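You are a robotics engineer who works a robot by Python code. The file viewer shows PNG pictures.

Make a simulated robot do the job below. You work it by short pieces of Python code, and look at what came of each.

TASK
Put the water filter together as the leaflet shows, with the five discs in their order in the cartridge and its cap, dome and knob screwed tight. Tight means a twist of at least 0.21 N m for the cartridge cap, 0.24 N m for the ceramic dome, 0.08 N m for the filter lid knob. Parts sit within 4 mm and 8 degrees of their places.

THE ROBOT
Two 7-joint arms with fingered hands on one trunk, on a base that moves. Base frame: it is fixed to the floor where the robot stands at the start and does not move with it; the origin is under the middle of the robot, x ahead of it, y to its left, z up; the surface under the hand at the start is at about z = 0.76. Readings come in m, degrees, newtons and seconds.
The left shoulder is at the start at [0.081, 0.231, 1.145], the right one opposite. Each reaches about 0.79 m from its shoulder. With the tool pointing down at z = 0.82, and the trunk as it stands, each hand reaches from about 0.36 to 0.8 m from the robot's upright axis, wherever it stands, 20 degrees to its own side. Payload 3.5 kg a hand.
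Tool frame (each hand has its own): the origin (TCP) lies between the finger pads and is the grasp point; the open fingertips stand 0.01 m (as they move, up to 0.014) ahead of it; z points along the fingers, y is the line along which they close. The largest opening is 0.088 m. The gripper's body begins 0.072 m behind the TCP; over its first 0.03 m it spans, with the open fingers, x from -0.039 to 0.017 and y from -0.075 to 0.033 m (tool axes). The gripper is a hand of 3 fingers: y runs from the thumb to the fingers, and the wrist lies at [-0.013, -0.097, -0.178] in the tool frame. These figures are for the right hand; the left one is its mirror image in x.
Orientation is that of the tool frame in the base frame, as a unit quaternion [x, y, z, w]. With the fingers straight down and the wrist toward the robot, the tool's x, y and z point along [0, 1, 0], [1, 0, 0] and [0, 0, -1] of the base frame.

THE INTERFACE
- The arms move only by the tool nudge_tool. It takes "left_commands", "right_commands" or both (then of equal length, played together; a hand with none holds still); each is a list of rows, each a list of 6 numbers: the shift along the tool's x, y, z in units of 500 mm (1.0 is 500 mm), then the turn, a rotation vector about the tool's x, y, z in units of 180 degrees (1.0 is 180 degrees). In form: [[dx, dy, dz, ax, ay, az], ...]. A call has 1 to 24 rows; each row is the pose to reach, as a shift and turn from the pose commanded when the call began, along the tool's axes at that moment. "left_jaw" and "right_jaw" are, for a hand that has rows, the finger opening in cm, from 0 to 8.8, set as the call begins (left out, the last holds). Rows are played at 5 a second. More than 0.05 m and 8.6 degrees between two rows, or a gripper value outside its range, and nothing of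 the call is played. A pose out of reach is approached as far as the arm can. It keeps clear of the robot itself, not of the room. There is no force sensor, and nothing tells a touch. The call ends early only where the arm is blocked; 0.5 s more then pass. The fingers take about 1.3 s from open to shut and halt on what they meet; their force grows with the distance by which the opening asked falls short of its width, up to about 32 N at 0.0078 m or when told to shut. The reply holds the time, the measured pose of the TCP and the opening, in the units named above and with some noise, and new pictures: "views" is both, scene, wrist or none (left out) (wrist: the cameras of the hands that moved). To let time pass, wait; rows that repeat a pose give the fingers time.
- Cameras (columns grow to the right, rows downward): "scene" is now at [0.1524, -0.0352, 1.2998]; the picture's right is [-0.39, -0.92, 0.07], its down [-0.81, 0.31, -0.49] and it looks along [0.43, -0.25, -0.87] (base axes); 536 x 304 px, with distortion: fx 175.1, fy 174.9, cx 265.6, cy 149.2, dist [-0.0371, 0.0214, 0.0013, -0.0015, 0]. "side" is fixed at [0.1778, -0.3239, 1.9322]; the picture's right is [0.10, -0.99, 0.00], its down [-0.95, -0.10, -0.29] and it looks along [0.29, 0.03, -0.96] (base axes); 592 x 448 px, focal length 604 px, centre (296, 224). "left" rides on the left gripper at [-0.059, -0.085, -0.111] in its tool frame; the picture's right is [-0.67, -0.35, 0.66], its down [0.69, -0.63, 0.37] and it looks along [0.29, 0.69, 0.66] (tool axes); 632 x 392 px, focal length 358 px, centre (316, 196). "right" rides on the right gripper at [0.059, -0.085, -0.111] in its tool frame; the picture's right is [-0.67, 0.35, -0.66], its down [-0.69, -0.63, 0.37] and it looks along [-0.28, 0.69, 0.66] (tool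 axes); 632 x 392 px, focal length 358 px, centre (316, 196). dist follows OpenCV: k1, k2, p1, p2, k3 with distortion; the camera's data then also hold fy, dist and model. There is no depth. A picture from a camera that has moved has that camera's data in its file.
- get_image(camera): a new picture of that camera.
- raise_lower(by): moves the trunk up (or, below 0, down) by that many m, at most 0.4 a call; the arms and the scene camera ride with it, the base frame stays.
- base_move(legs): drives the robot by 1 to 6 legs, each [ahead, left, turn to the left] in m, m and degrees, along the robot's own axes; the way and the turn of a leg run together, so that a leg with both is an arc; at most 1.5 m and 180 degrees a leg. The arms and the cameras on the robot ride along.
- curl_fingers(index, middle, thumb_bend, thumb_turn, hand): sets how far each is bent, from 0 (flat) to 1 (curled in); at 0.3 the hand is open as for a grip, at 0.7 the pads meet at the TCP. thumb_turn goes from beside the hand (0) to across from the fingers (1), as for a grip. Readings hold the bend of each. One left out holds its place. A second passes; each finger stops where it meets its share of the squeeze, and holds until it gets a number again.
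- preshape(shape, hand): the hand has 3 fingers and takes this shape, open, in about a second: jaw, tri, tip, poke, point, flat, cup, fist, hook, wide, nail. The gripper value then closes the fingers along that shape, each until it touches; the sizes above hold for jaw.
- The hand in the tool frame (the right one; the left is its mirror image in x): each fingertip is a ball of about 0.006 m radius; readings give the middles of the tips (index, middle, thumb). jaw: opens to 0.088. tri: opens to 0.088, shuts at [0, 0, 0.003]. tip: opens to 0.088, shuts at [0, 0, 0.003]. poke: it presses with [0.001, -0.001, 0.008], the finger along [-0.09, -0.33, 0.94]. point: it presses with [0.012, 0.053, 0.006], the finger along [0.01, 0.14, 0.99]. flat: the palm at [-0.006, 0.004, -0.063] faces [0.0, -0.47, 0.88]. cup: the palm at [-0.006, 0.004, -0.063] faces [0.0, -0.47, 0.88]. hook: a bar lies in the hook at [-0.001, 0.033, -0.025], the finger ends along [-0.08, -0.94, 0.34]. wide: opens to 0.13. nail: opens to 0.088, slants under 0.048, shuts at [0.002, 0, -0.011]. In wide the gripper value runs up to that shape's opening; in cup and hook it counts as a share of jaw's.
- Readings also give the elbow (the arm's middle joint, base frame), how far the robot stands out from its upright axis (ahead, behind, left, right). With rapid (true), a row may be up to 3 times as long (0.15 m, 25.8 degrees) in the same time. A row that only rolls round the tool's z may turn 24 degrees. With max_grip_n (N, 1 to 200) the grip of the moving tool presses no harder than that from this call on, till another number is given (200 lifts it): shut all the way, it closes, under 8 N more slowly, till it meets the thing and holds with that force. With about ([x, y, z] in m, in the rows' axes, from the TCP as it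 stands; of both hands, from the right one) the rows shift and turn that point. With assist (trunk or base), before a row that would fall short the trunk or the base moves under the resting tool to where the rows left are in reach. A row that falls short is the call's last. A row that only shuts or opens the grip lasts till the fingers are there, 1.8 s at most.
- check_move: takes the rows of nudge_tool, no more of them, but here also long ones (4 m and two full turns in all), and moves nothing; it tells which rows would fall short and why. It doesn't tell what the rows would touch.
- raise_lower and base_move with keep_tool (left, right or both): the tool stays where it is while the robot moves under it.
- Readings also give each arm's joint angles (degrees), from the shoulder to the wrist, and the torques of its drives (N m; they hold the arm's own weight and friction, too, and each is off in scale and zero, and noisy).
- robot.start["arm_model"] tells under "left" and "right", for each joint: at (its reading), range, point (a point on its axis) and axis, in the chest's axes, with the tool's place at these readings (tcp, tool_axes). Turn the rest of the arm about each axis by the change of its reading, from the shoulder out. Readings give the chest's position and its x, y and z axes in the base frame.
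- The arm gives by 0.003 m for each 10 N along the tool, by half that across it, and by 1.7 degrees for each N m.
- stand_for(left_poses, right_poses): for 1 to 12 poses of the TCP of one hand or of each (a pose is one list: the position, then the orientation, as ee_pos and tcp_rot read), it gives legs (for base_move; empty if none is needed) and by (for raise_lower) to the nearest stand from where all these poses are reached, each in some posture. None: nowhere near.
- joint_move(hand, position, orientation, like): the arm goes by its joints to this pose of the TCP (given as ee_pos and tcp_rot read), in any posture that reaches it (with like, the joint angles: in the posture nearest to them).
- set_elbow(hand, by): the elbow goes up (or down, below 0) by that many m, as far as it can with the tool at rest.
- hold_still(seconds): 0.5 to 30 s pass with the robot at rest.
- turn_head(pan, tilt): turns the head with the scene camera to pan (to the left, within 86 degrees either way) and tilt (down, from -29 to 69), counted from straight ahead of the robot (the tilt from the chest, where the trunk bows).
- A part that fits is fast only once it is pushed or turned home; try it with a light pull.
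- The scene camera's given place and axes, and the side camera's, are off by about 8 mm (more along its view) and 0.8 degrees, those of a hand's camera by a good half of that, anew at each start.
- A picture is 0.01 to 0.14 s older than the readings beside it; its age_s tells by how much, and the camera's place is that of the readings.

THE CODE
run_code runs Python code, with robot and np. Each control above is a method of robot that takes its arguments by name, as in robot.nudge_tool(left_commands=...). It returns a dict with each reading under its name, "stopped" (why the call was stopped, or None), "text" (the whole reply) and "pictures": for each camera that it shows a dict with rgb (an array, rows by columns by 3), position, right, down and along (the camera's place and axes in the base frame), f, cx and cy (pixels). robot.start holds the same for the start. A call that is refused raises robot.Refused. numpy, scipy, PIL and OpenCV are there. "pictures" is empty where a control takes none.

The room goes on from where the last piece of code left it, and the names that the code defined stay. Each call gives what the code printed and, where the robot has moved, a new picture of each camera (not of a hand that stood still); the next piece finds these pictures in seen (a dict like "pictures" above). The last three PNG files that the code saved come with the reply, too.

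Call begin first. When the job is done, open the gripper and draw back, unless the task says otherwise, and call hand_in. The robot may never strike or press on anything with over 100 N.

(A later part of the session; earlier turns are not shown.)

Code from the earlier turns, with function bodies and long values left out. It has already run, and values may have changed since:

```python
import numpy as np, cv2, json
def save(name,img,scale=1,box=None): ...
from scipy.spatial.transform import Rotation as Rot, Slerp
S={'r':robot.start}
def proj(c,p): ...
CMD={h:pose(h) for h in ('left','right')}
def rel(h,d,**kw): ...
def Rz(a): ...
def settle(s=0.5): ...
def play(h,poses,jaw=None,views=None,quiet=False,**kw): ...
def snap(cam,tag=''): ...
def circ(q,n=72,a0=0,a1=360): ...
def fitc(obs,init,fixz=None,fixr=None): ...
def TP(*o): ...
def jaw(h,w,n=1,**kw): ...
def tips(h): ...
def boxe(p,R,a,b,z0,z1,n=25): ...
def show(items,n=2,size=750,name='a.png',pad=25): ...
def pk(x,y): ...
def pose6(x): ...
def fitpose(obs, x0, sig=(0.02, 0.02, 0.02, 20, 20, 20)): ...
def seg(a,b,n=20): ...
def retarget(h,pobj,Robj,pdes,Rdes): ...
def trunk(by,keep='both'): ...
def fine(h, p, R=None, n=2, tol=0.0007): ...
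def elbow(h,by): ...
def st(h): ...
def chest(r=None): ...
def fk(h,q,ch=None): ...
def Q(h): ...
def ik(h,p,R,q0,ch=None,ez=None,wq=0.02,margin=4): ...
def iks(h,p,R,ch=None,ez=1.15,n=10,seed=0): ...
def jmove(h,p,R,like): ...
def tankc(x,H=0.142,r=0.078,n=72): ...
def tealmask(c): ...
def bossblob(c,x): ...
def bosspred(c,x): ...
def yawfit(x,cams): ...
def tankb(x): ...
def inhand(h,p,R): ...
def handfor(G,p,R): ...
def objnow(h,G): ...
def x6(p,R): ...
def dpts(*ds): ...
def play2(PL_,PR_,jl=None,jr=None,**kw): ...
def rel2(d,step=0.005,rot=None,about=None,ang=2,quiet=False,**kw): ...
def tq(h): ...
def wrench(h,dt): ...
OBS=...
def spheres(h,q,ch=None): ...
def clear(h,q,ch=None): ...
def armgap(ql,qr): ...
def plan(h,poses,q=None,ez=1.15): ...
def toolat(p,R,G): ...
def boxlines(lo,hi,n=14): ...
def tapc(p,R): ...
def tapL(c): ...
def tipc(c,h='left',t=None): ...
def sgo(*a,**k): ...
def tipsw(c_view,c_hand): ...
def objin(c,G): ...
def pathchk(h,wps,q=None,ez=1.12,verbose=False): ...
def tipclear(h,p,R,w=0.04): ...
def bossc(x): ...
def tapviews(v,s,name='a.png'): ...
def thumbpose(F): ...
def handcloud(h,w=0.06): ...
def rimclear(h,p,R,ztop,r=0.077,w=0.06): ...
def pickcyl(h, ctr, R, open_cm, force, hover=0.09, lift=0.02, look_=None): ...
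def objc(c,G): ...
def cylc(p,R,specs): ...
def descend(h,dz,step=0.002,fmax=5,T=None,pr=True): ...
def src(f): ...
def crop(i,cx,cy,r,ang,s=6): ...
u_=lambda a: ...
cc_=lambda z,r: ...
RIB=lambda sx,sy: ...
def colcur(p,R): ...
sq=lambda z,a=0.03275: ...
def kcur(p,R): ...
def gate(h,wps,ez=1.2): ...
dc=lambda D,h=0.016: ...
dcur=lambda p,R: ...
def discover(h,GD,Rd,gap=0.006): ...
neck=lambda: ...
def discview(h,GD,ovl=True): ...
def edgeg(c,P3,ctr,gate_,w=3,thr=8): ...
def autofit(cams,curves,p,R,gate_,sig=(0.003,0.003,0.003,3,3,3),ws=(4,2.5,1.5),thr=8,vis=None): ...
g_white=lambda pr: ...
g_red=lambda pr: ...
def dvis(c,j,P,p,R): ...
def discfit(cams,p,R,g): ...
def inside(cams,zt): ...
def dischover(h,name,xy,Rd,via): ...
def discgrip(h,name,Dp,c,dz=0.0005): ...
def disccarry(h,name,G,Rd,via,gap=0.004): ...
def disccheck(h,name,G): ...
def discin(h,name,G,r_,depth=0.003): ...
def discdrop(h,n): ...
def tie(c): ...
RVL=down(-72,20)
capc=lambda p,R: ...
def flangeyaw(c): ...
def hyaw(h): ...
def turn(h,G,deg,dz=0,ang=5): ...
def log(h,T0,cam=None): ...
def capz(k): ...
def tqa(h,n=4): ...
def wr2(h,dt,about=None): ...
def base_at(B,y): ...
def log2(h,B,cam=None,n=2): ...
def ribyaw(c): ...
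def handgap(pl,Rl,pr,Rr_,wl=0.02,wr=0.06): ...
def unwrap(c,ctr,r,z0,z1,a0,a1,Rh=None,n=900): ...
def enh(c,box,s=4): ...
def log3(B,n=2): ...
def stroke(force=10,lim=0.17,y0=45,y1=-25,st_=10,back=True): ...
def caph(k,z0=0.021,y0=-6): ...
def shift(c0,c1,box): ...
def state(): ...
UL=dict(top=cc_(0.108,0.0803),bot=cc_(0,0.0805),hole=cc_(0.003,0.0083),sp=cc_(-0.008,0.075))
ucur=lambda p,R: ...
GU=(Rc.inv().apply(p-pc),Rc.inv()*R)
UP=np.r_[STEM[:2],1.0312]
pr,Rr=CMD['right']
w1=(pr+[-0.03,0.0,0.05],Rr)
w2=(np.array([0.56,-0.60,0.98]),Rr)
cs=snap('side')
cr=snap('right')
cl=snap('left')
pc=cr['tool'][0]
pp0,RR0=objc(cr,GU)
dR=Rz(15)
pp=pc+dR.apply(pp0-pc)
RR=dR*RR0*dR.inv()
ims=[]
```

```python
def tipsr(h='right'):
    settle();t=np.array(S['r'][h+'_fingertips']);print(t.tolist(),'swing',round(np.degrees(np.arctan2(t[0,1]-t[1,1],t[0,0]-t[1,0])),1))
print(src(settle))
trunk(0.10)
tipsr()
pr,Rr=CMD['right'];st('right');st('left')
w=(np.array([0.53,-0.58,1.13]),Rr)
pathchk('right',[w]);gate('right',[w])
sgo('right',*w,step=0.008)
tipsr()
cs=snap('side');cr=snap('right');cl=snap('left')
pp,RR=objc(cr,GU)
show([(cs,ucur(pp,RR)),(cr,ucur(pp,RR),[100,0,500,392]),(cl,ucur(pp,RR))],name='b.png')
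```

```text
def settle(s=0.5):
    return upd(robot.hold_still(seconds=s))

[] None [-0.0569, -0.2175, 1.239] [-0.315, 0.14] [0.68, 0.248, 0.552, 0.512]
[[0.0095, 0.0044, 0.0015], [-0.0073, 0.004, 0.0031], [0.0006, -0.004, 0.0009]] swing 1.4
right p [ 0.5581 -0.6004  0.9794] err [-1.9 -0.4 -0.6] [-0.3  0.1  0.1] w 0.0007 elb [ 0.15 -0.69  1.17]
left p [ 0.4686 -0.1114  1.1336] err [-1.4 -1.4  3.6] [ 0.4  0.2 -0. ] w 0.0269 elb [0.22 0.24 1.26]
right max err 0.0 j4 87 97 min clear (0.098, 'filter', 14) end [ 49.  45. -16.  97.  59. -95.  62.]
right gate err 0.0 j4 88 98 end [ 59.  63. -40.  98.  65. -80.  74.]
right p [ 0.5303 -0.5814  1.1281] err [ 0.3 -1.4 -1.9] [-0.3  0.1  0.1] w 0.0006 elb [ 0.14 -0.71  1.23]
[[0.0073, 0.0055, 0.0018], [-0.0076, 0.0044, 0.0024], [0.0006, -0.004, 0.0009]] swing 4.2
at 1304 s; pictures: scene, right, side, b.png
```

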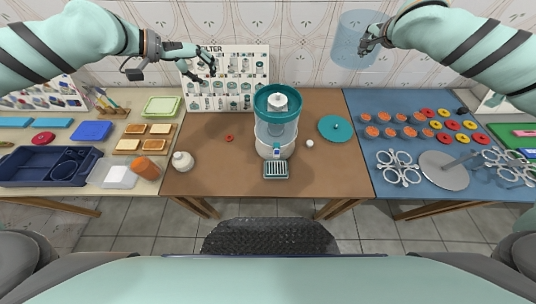

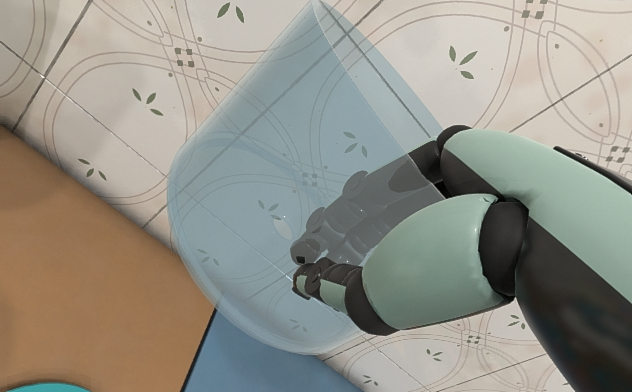

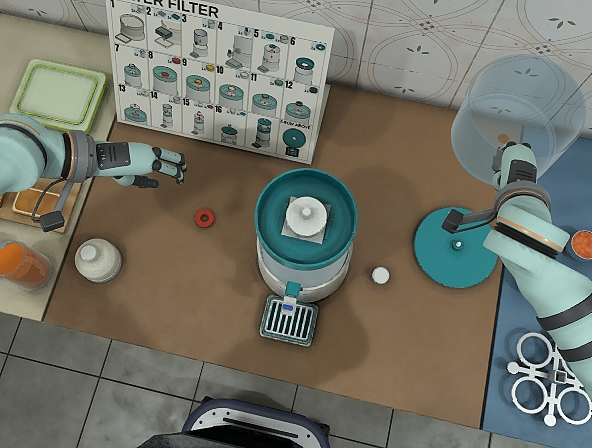

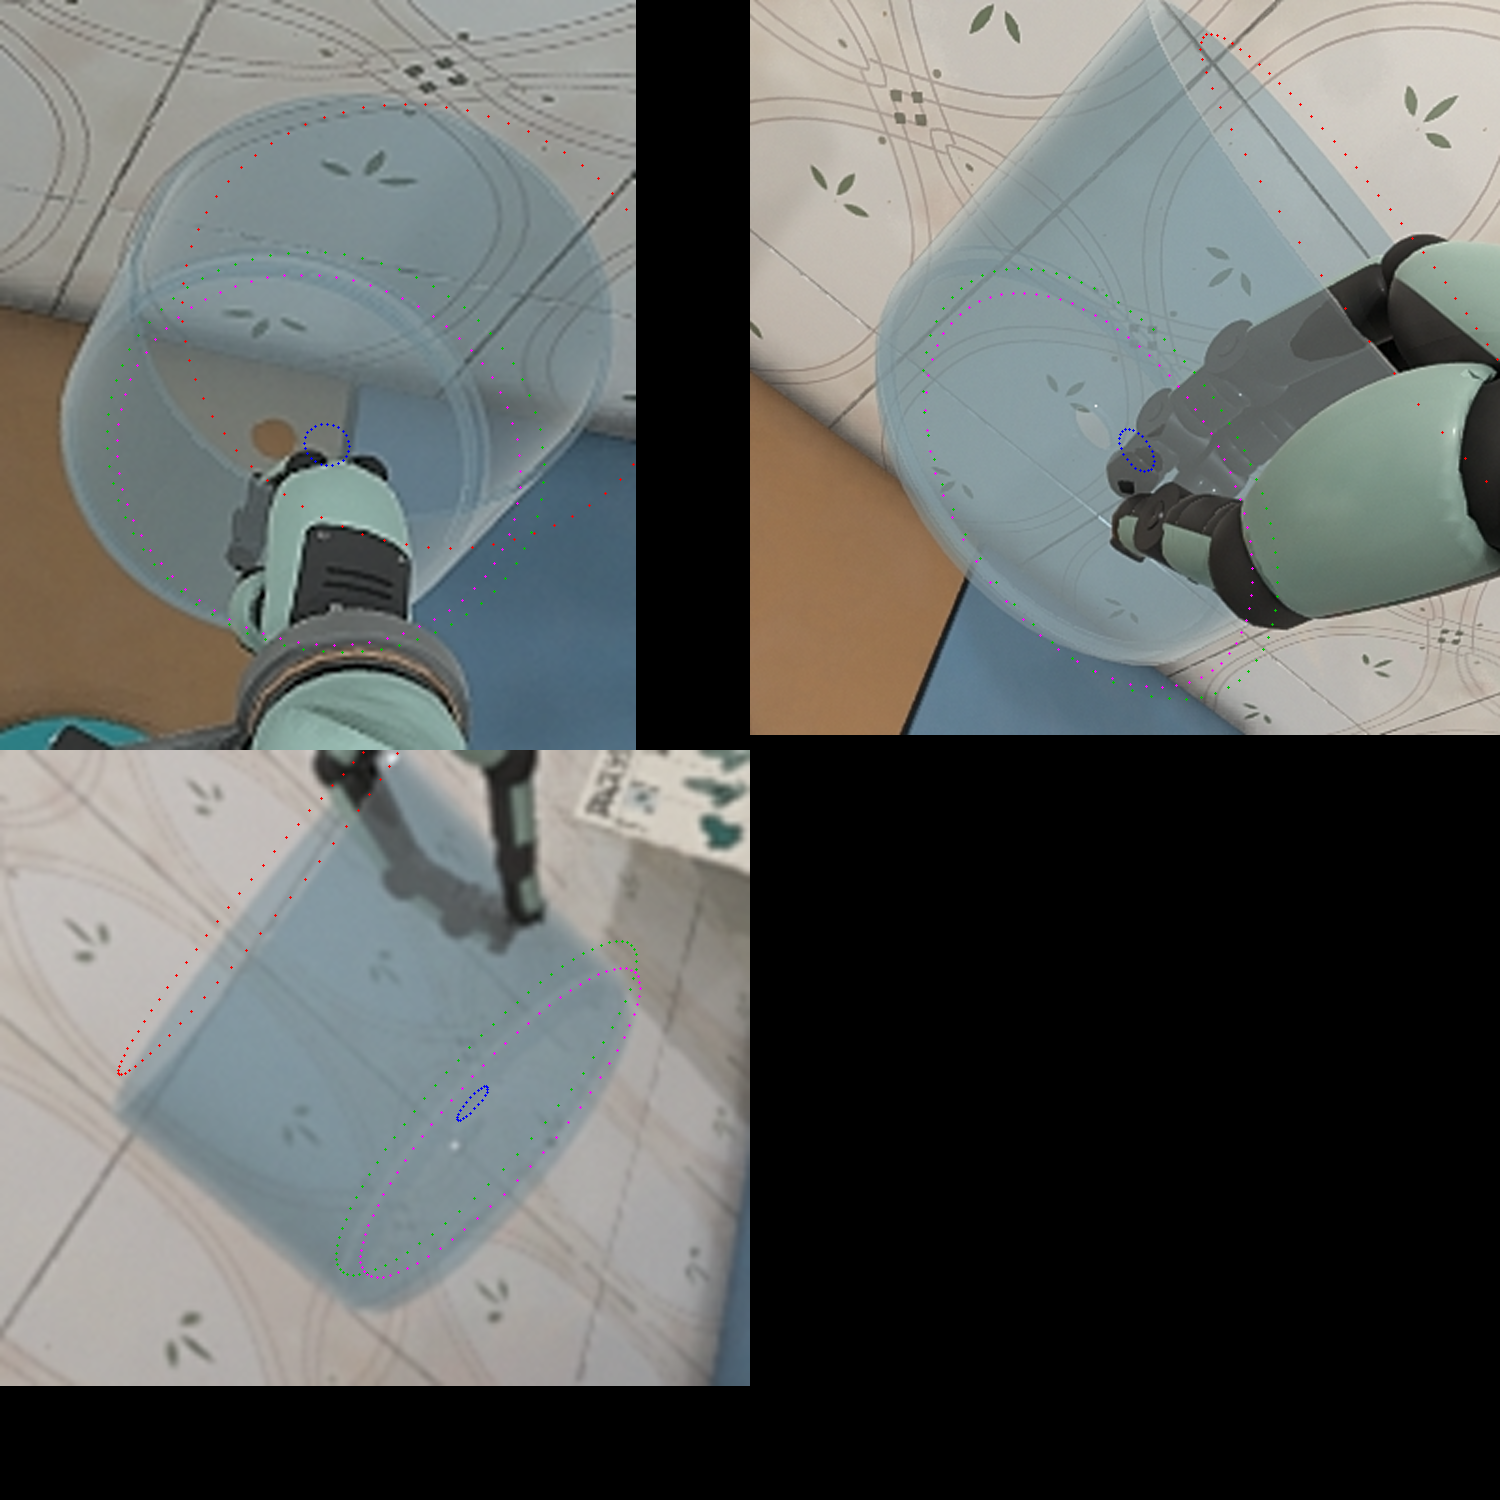

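```python
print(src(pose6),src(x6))
obs=[(UL['top'],[(400,95),(300,105),(200,152),(137,240),(500,125),(575,195),(612,300),(600,390),(1200,112),(1280,232),(1350,325),(1250,78),(1330,165),(1153,0),(118,1108)]),
 (UL['bot'],[(62,420),(75,500),(125,575),(190,618),(290,252),(488,440),(877,340),(900,470),(1060,645),(1150,665),(350,1308)]),
 (UL['sp'],[(450,1280),(560,1160)]),
 ([[0,0,0.002]],[(272,438),(1093,427)])]
x,res=fitpose(obs,x6(pp,RR));print(x,res)
pp,RR=pose6(x)
def setG(c,pp,RR):
    p,R=c['tool'];return (R.inv().apply(pp-p),R.inv()*RR)
GU=setG(cr,pp,RR);print(GU[0],RR.apply([0,0,1]))
show([(cs,ucur(pp,RR)),(cr,ucur(pp,RR),[100,0,500,392]),(cl,ucur(pp,RR))],name='b.png')
```

```text
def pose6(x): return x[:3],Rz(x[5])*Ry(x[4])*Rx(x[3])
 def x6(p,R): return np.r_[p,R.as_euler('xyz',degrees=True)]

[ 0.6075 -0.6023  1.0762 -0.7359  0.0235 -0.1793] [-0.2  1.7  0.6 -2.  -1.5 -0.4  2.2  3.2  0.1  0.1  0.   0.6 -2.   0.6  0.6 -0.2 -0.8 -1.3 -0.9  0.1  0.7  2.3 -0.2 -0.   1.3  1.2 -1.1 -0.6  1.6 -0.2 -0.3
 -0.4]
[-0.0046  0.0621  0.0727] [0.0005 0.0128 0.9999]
at 1304 s; pictures: b.png
```

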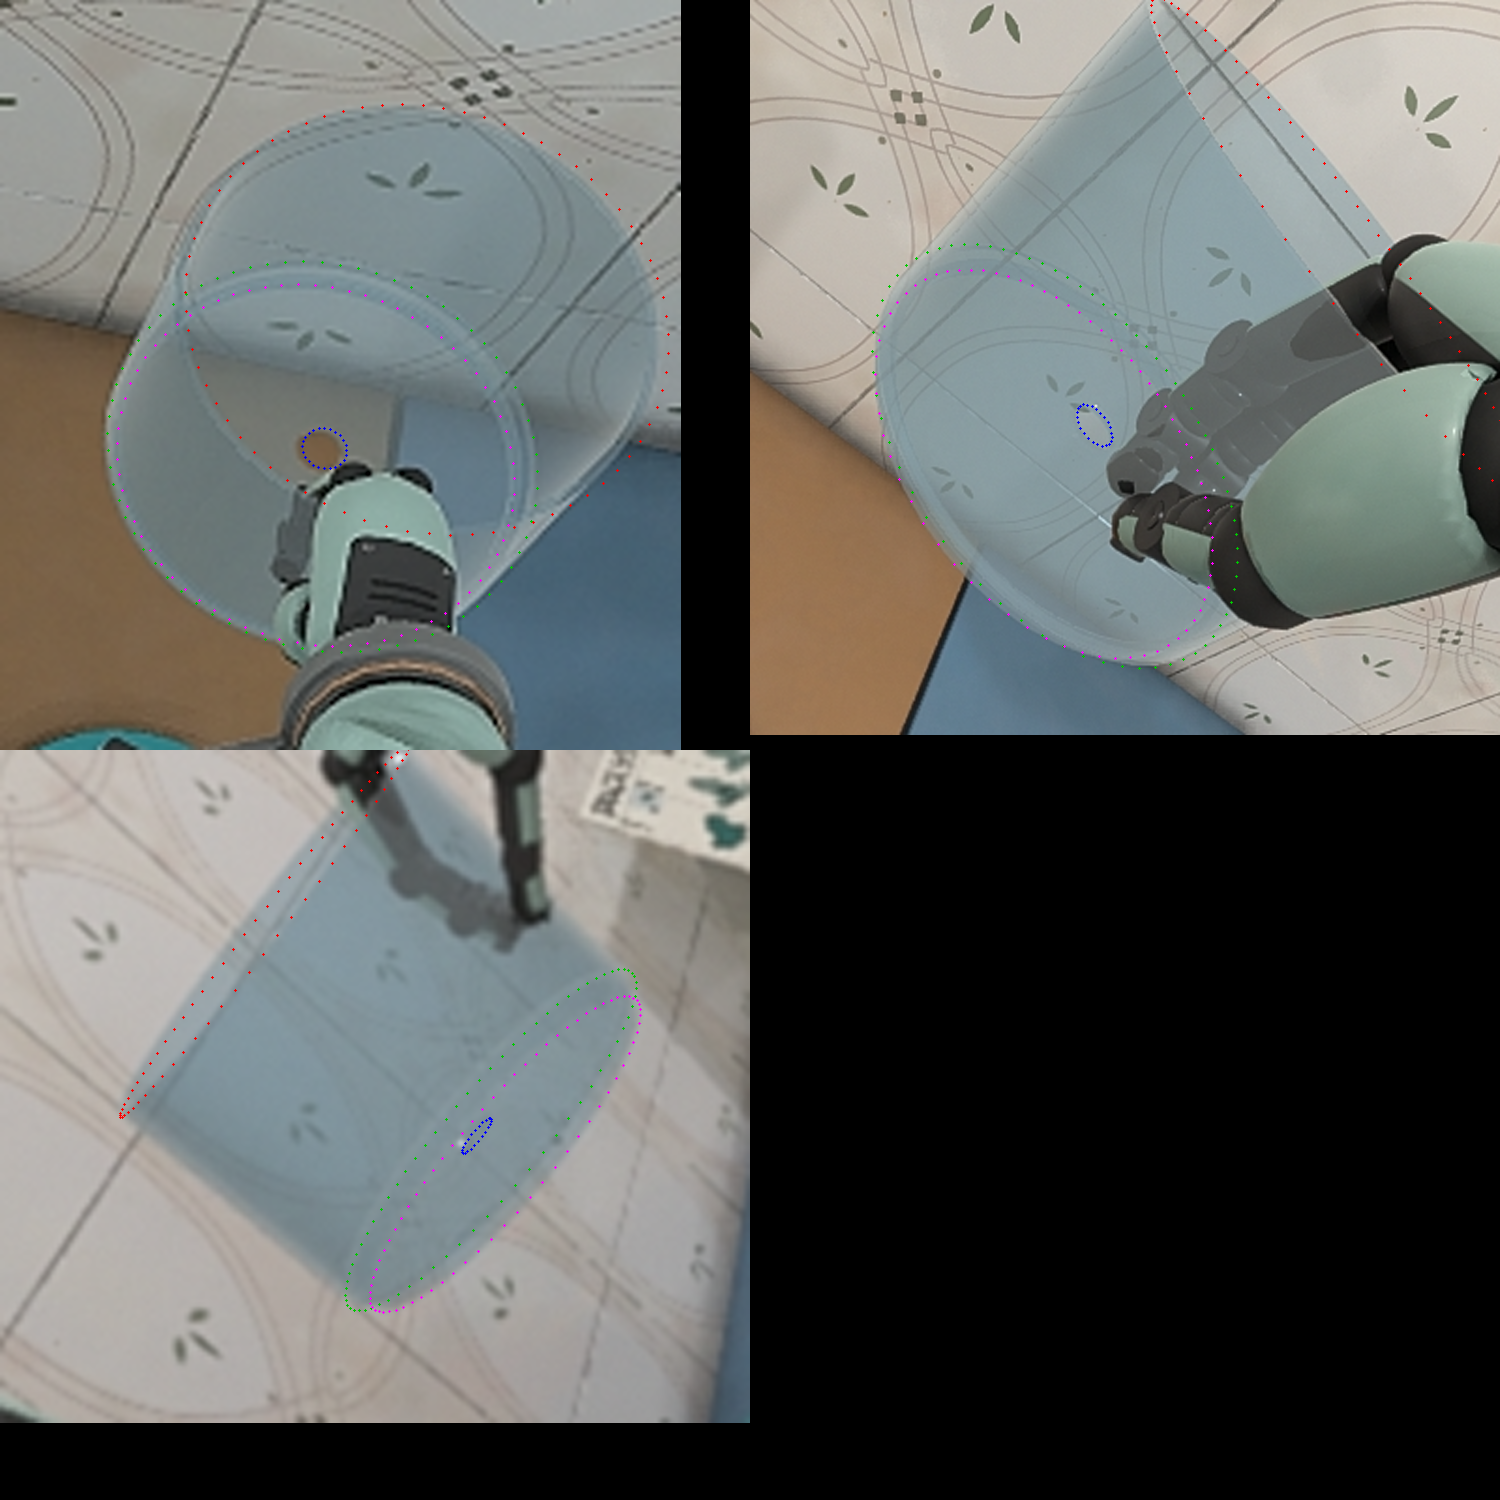

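```python
for a in (60,75,90):
    w=handfor(GU,UP+np.array([0,0,0.048]),Rz(a));w2=handfor(GU,UP,Rz(a))
    print(a,w[0]);pathchk('right',[w,w2])
a=75
p0,R0=objnow('right',GU)
N=40
path=[]
for i in range(1,N+1):
    s=i/N;s=s*s*(3-2*s)
    pt=p0+(UP+np.array([0,0,0.05])-p0)*s
    Rt=Rz(a*s)*Rot.from_rotvec(R0.as_rotvec()*(1-s))
    path.append(handfor(GU,pt,Rt))
gate('right',path[4::5])
print(np.array([p for p,R in path[4::5]]))
r=play('right',path);st('right');tipsr()
cs=snap('side');cr=snap('right');cl=snap('left')
pp,RR=objc(cr,GU);print(pp)
show([(cs,ucur(pp,RR)),(cr,ucur(pp,RR),[100,0,500,392]),(cl,ucur(pp,RR))],name='b.png')
```

```text
60 [ 0.4116 -0.3683  1.1309]
right max err 0.0 j4 102 116 min clear (0.081, 'filter', 16) end [ 45.  50. -30. 116.  89. -71.  23.]
75 [ 0.4283 -0.381   1.1309]
right max err 0.0 j4 101 106 min clear (0.081, 'filter', 16) end [ 47.  46. -27. 102. 109. -77.  -3.]
90 [ 0.4478 -0.389   1.1309]
right max err 0.0 j4 85 100 min clear (0.081, 'filter', 16) end [ 52.  38. -22.  85. 125. -96. -17.]
right gate err 0.0 j4 100 109 end [ 61.  59. -41. 103. 119. -65.  -4.]
[[ 0.5229 -0.572   1.1301]
 [ 0.5055 -0.551   1.1305]
 [ 0.484  -0.5216  1.1309]
 [ 0.4636 -0.487   1.1315]
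 [ 0.4476 -0.4507  1.132 ]
 [ 0.4367 -0.4167  1.1325]
 [ 0.4304 -0.3911  1.1328]
 [ 0.4283 -0.381   1.1329]]
right p [ 0.4286 -0.3818  1.1312] err [ 0.3 -0.8 -1.7] [-0.4 -0.  -0.3] w 0.0015 elb [ 0.16 -0.69  1.22]
[[0.0062, 0.0057, 0.0019], [-0.0059, 0.0019, 0.0023], [0.0001, -0.0045, 0.0007]] swing 17.4
[ 0.4683 -0.3127  1.079 ]
at 1313 s; pictures: scene, right, side, b.png
```

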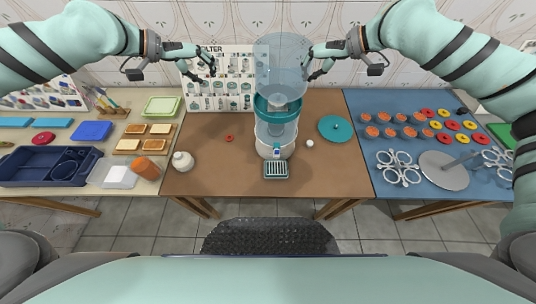

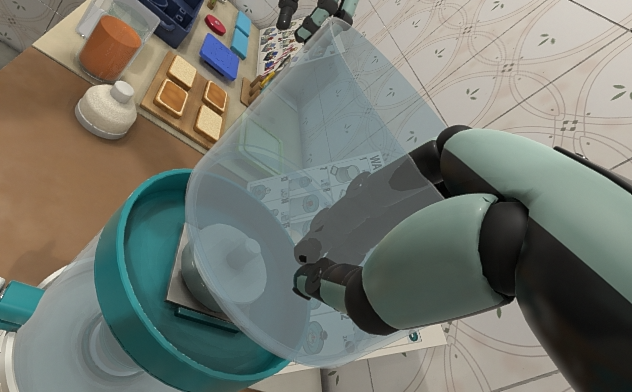

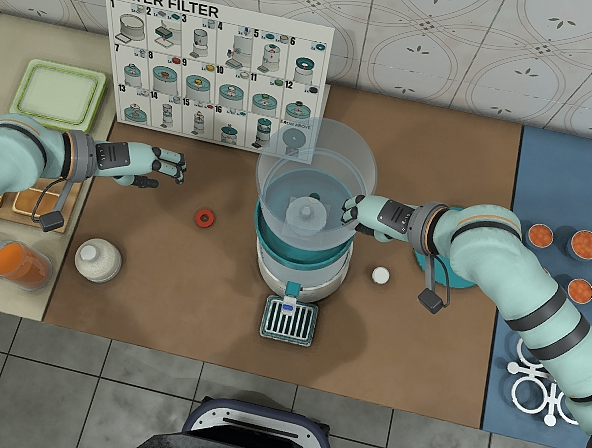

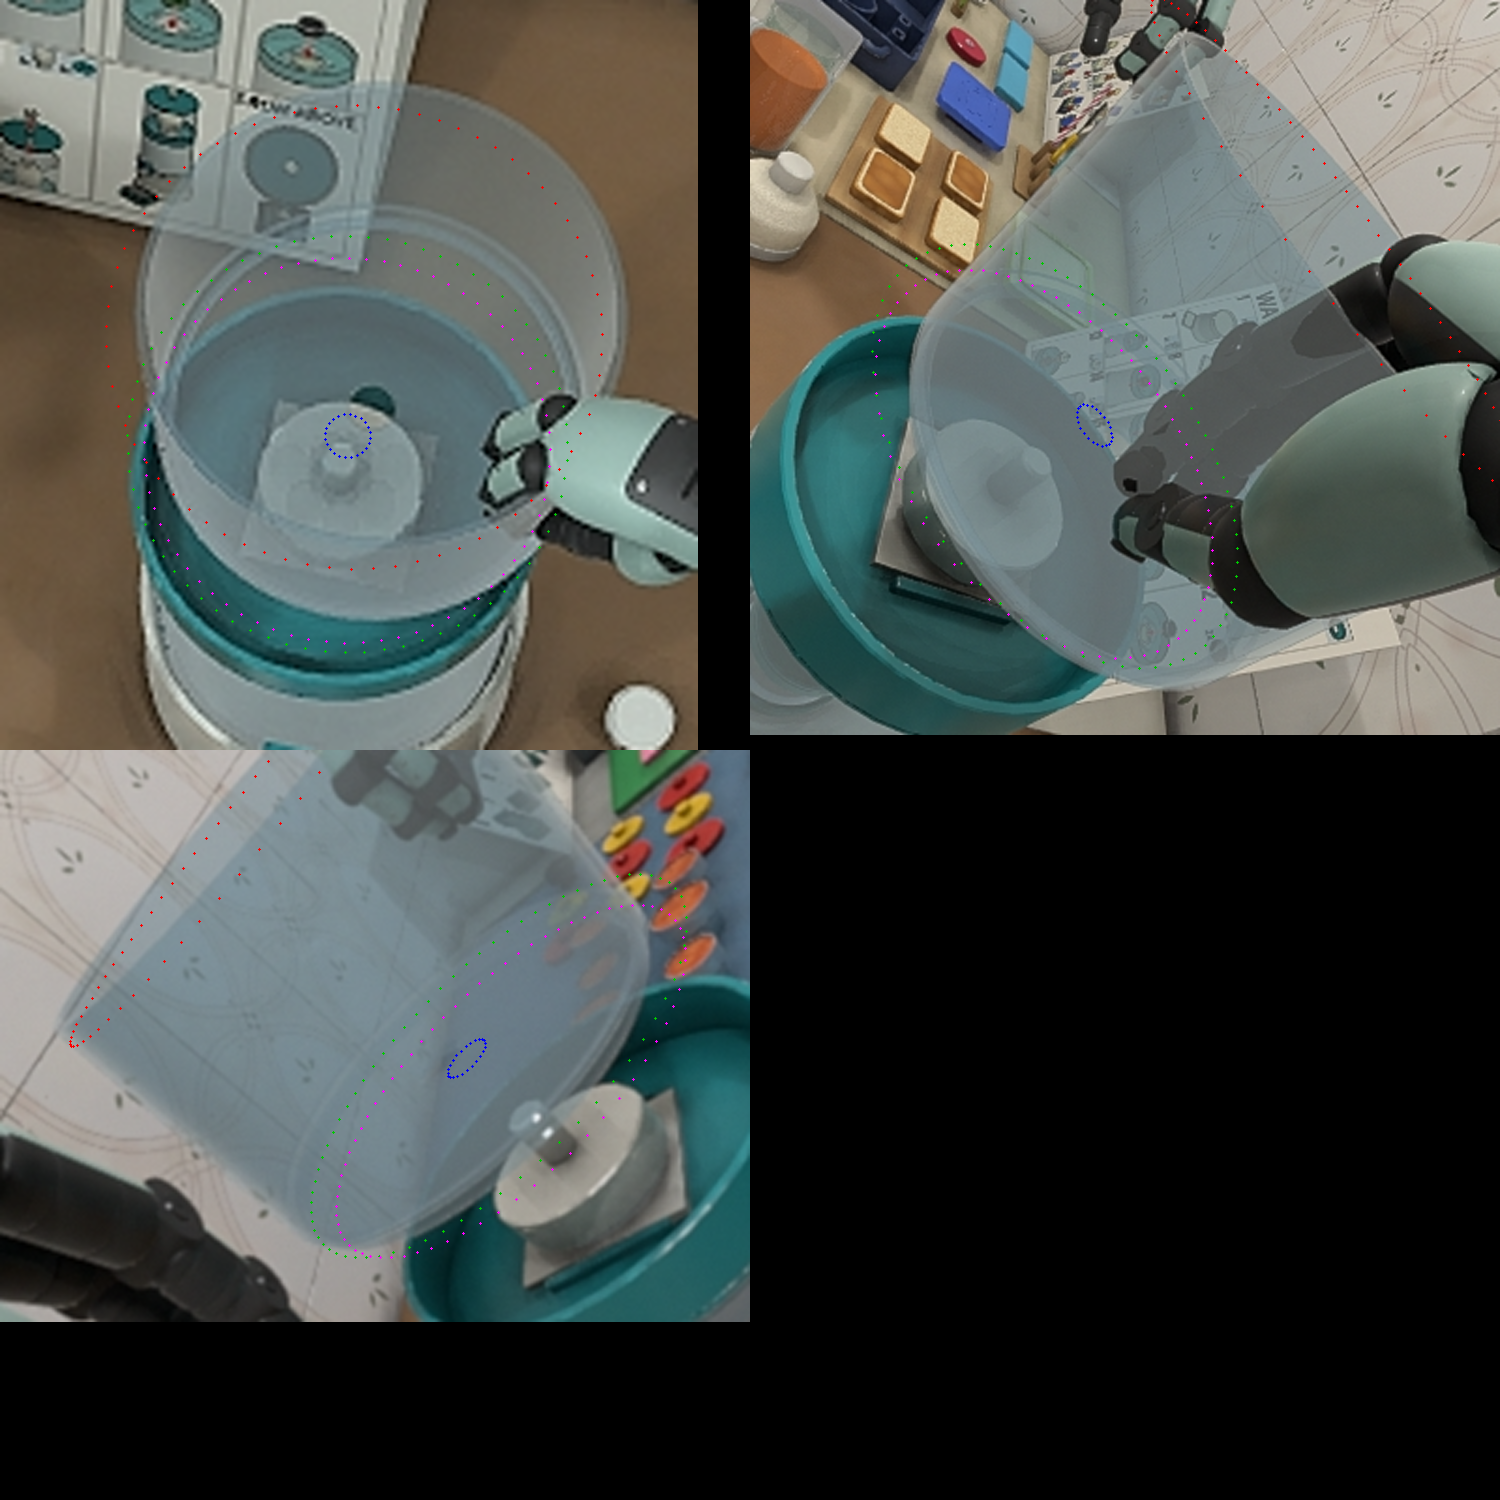

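```python
obs=[(UL['top'],[(375,81),(250,118),(165,205),(137,310),(500,115),(590,200),(626,315),(1250,78),(1350,180),(1215,150),(1290,250),(1350,325),(1190,35),(60,1030)]),
 (UL['bot'],[(158,420),(200,540),(280,598),(370,620),(480,590),(375,205),(250,245),(500,243),(910,365),(930,470),(1010,590),(1110,670),(1180,685),(648,940),(330,1250)]),
 (UL['sp'],[(420,1230),(560,1110),(620,1030)]),
 ([[0,0,0.002]],[(372,407)])]
x,res=fitpose(obs,x6(pp,RR));print(x,res)
pp,RR=pose6(x)
GU=setG(cr,pp,RR);print(GU[0],RR.apply([0,0,1]))
stemc=[circ([0.4683,-0.3111,1.0515,0.0065],16),circ([0.467,-0.311,1.0312,0.0806],72)]
show([(cs,ucur(pp,RR)+stemc),(cr,ucur(pp,RR)+stemc,[80,0,480,392]),(cl,ucur(pp,RR)+stemc)],name='b.png')
```

```text
[ 0.4811 -0.3201  1.0827 -4.1033 -0.1084 71.6194] [ 0.   1.1  2.   2.8  0.3 -0.  -0.7  0.6  1.7 -0.8  0.3 -0.5  0.8 -0.3  1.5  0.2  0.7  0.1  0.6  2.1  2.8  1.3 -0.8  2.   4.9  3.1  4.3 -0.5  0.8  1.6  5.
  3.2 -0.2 -1.1]
[-0.0193  0.0624  0.0689] [-0.0685  0.0208  0.9974]
at 1313 s; pictures: b.png
```

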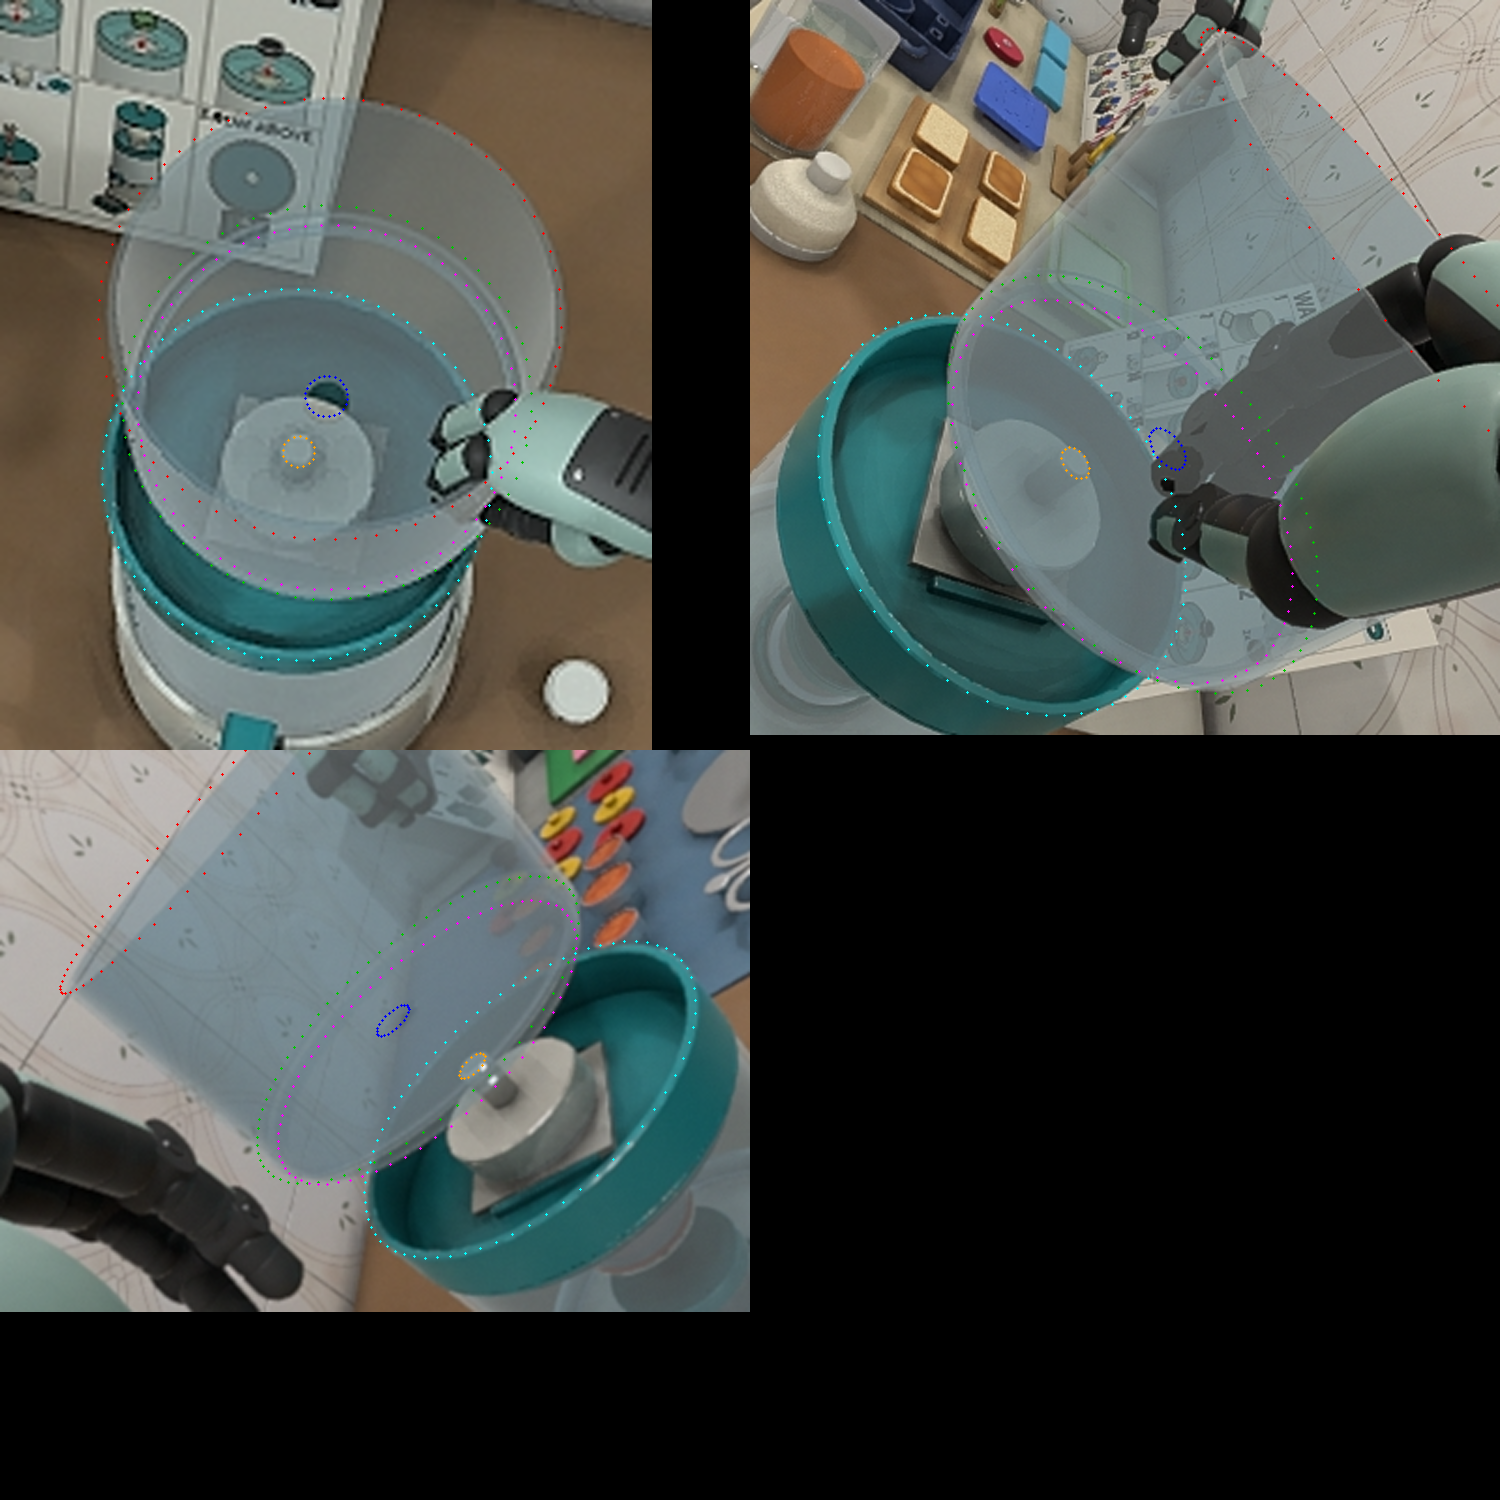

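```python
def moveobj(h,G,pt,Rt,n=20):
    p0,R0=objnow(h,G);rv=(Rt*R0.inv()).as_rotvec();P_=[]
    for i in range(1,n+1):
        s=i/n;s=s*s*(3-2*s)
        P_.append(handfor(G,p0+(np.array(pt)-p0)*s,Rot.from_rotvec(rv*s)*R0))
    gate(h,[P_[-1]]);r=play(h,P_)
    if r['bad']: raise RuntimeError('bad')
def level(R):
    z=R.apply([0,0,1]);ax=np.cross(z,[0,0,1]);n=np.linalg.norm(ax)
    return Rot.from_rotvec(ax/max(n,1e-9)*np.arcsin(min(1,n)))*R
off=objnow('right',GU)[0]-pp;print(off)
moveobj('right',GU,UP+np.array([0,0,0.042])+off,level(objnow('right',GU)[1]),n=20)
st('right');tipsr();settle(1)
cs=snap('side');cr=snap('right');cl=snap('left')
pp,RR=objc(cr,GU);print(pp,RR.apply([0,0,1]))
show([(cs,ucur(pp,RR)+stemc),(cr,ucur(pp,RR)+stemc,[80,0,480,392]),(cl,ucur(pp,RR)+stemc)],name='b.png')
```

```text
[0.     0.0017 0.0022]
right gate err 0.0 j4 103 103 end [ 62.  59. -44. 103. 121. -65.  -2.]
right p [ 0.4173 -0.3741  1.1239] err [-1.7 -1.4 -2.3] [-0.2 -0.3 -0. ] w 0.0016 elb [ 0.16 -0.69  1.21]
[[0.0056, 0.0067, 0.0015], [-0.0059, 0.0019, 0.0023], [-0.0016, -0.0041, 0.0013]] swing 22.7
[ 0.4665 -0.3104  1.0738] [-0.0041  0.0021  1.    ]
at 1319 s; pictures: scene, right, side, b.png
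```

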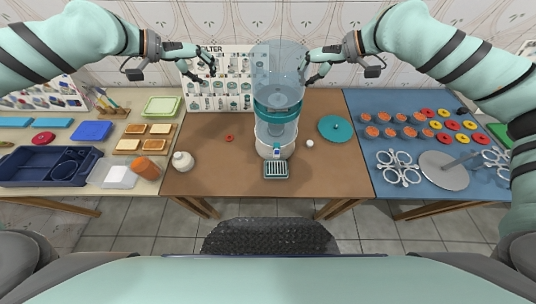

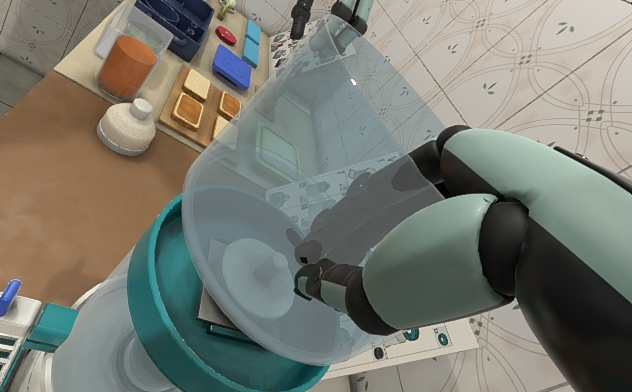

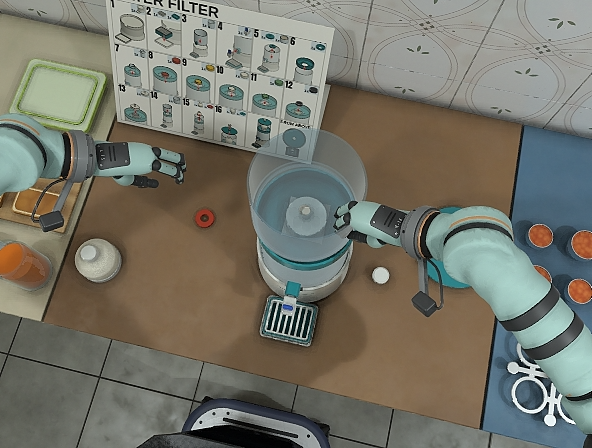

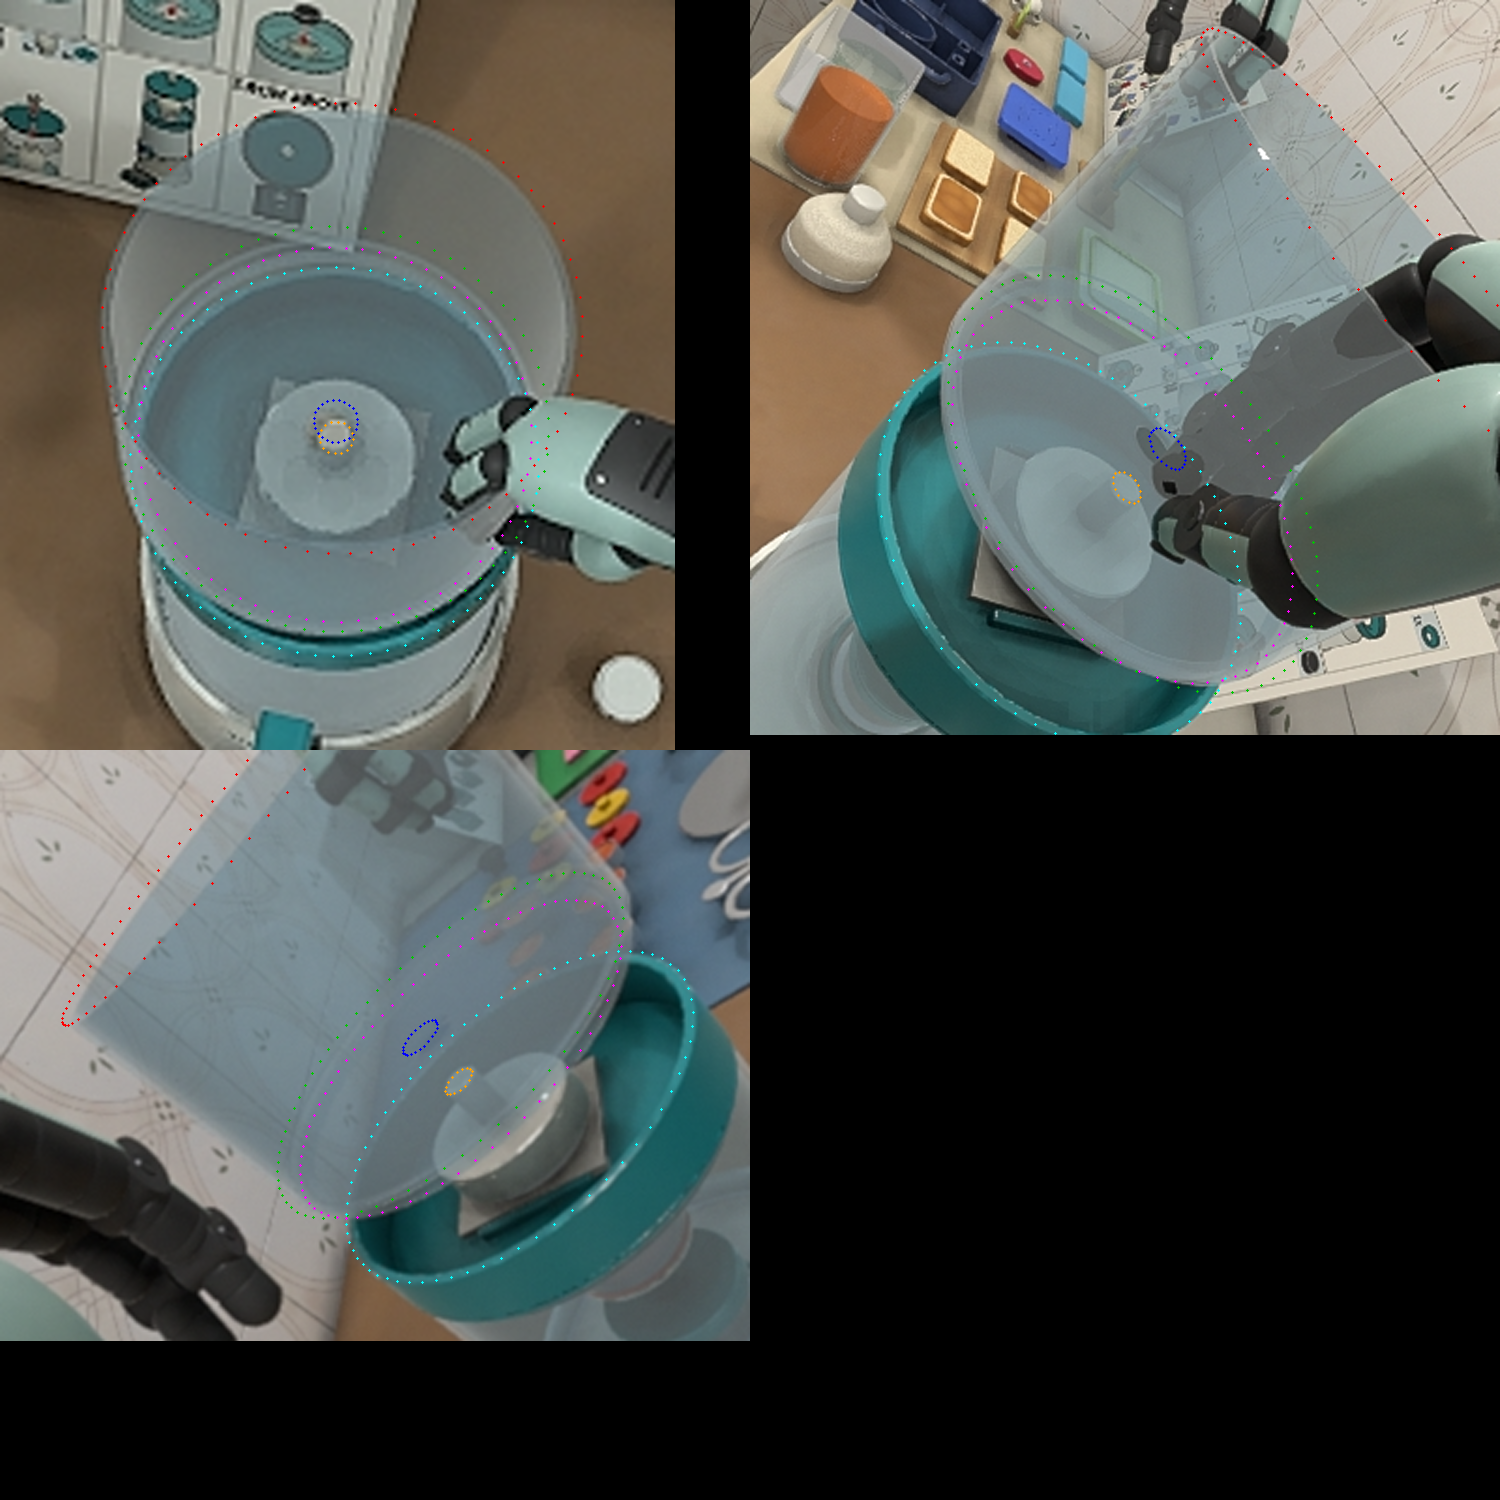

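```python
T0=tq('right')
rel('right',[0.002,-0.0005,-0.015],step=0.0015)
settle(1);print(wrench('right',tq('right')-T0)[:3])
def look3(name='b.png',zoom=True):
    global cs,cr,cl,pp,RR
    cs=snap('side');cr=snap('right');cl=snap('left')
    pp,RR=objc(cr,GU);print(pp,RR.apply([0,0,1]))
    b=lambda c,r:[int(v) for v in np.r_[proj(c,np.array([0.4683,-0.3111,1.05])).ravel()-r,proj(c,np.array([0.4683,-0.3111,1.05])).ravel()+r]]
    show([(cs,ucur(pp,RR)+stemc,b(cs,30),'no'),(cr,ucur(pp,RR)+stemc,b(cr,70),'no'),(cl,ucur(pp,RR)+stemc,b(cl,130),'no'),(cs,ucur(pp,RR)+stemc)],name=name)
look3()
```

```text
right p [ 0.4213 -0.3738  1.1096] err [ 0.3 -0.6 -1.6] [-0.2 -0.3  0.2] w 0.0006 elb [ 0.16 -0.69  1.21]
[ 0.7024 -0.4043  0.026 ]
[ 0.4699 -0.3103  1.0589] [-0.0069  0.0013  1.    ]
at 1323 s; pictures: scene, right, side, b.png
```

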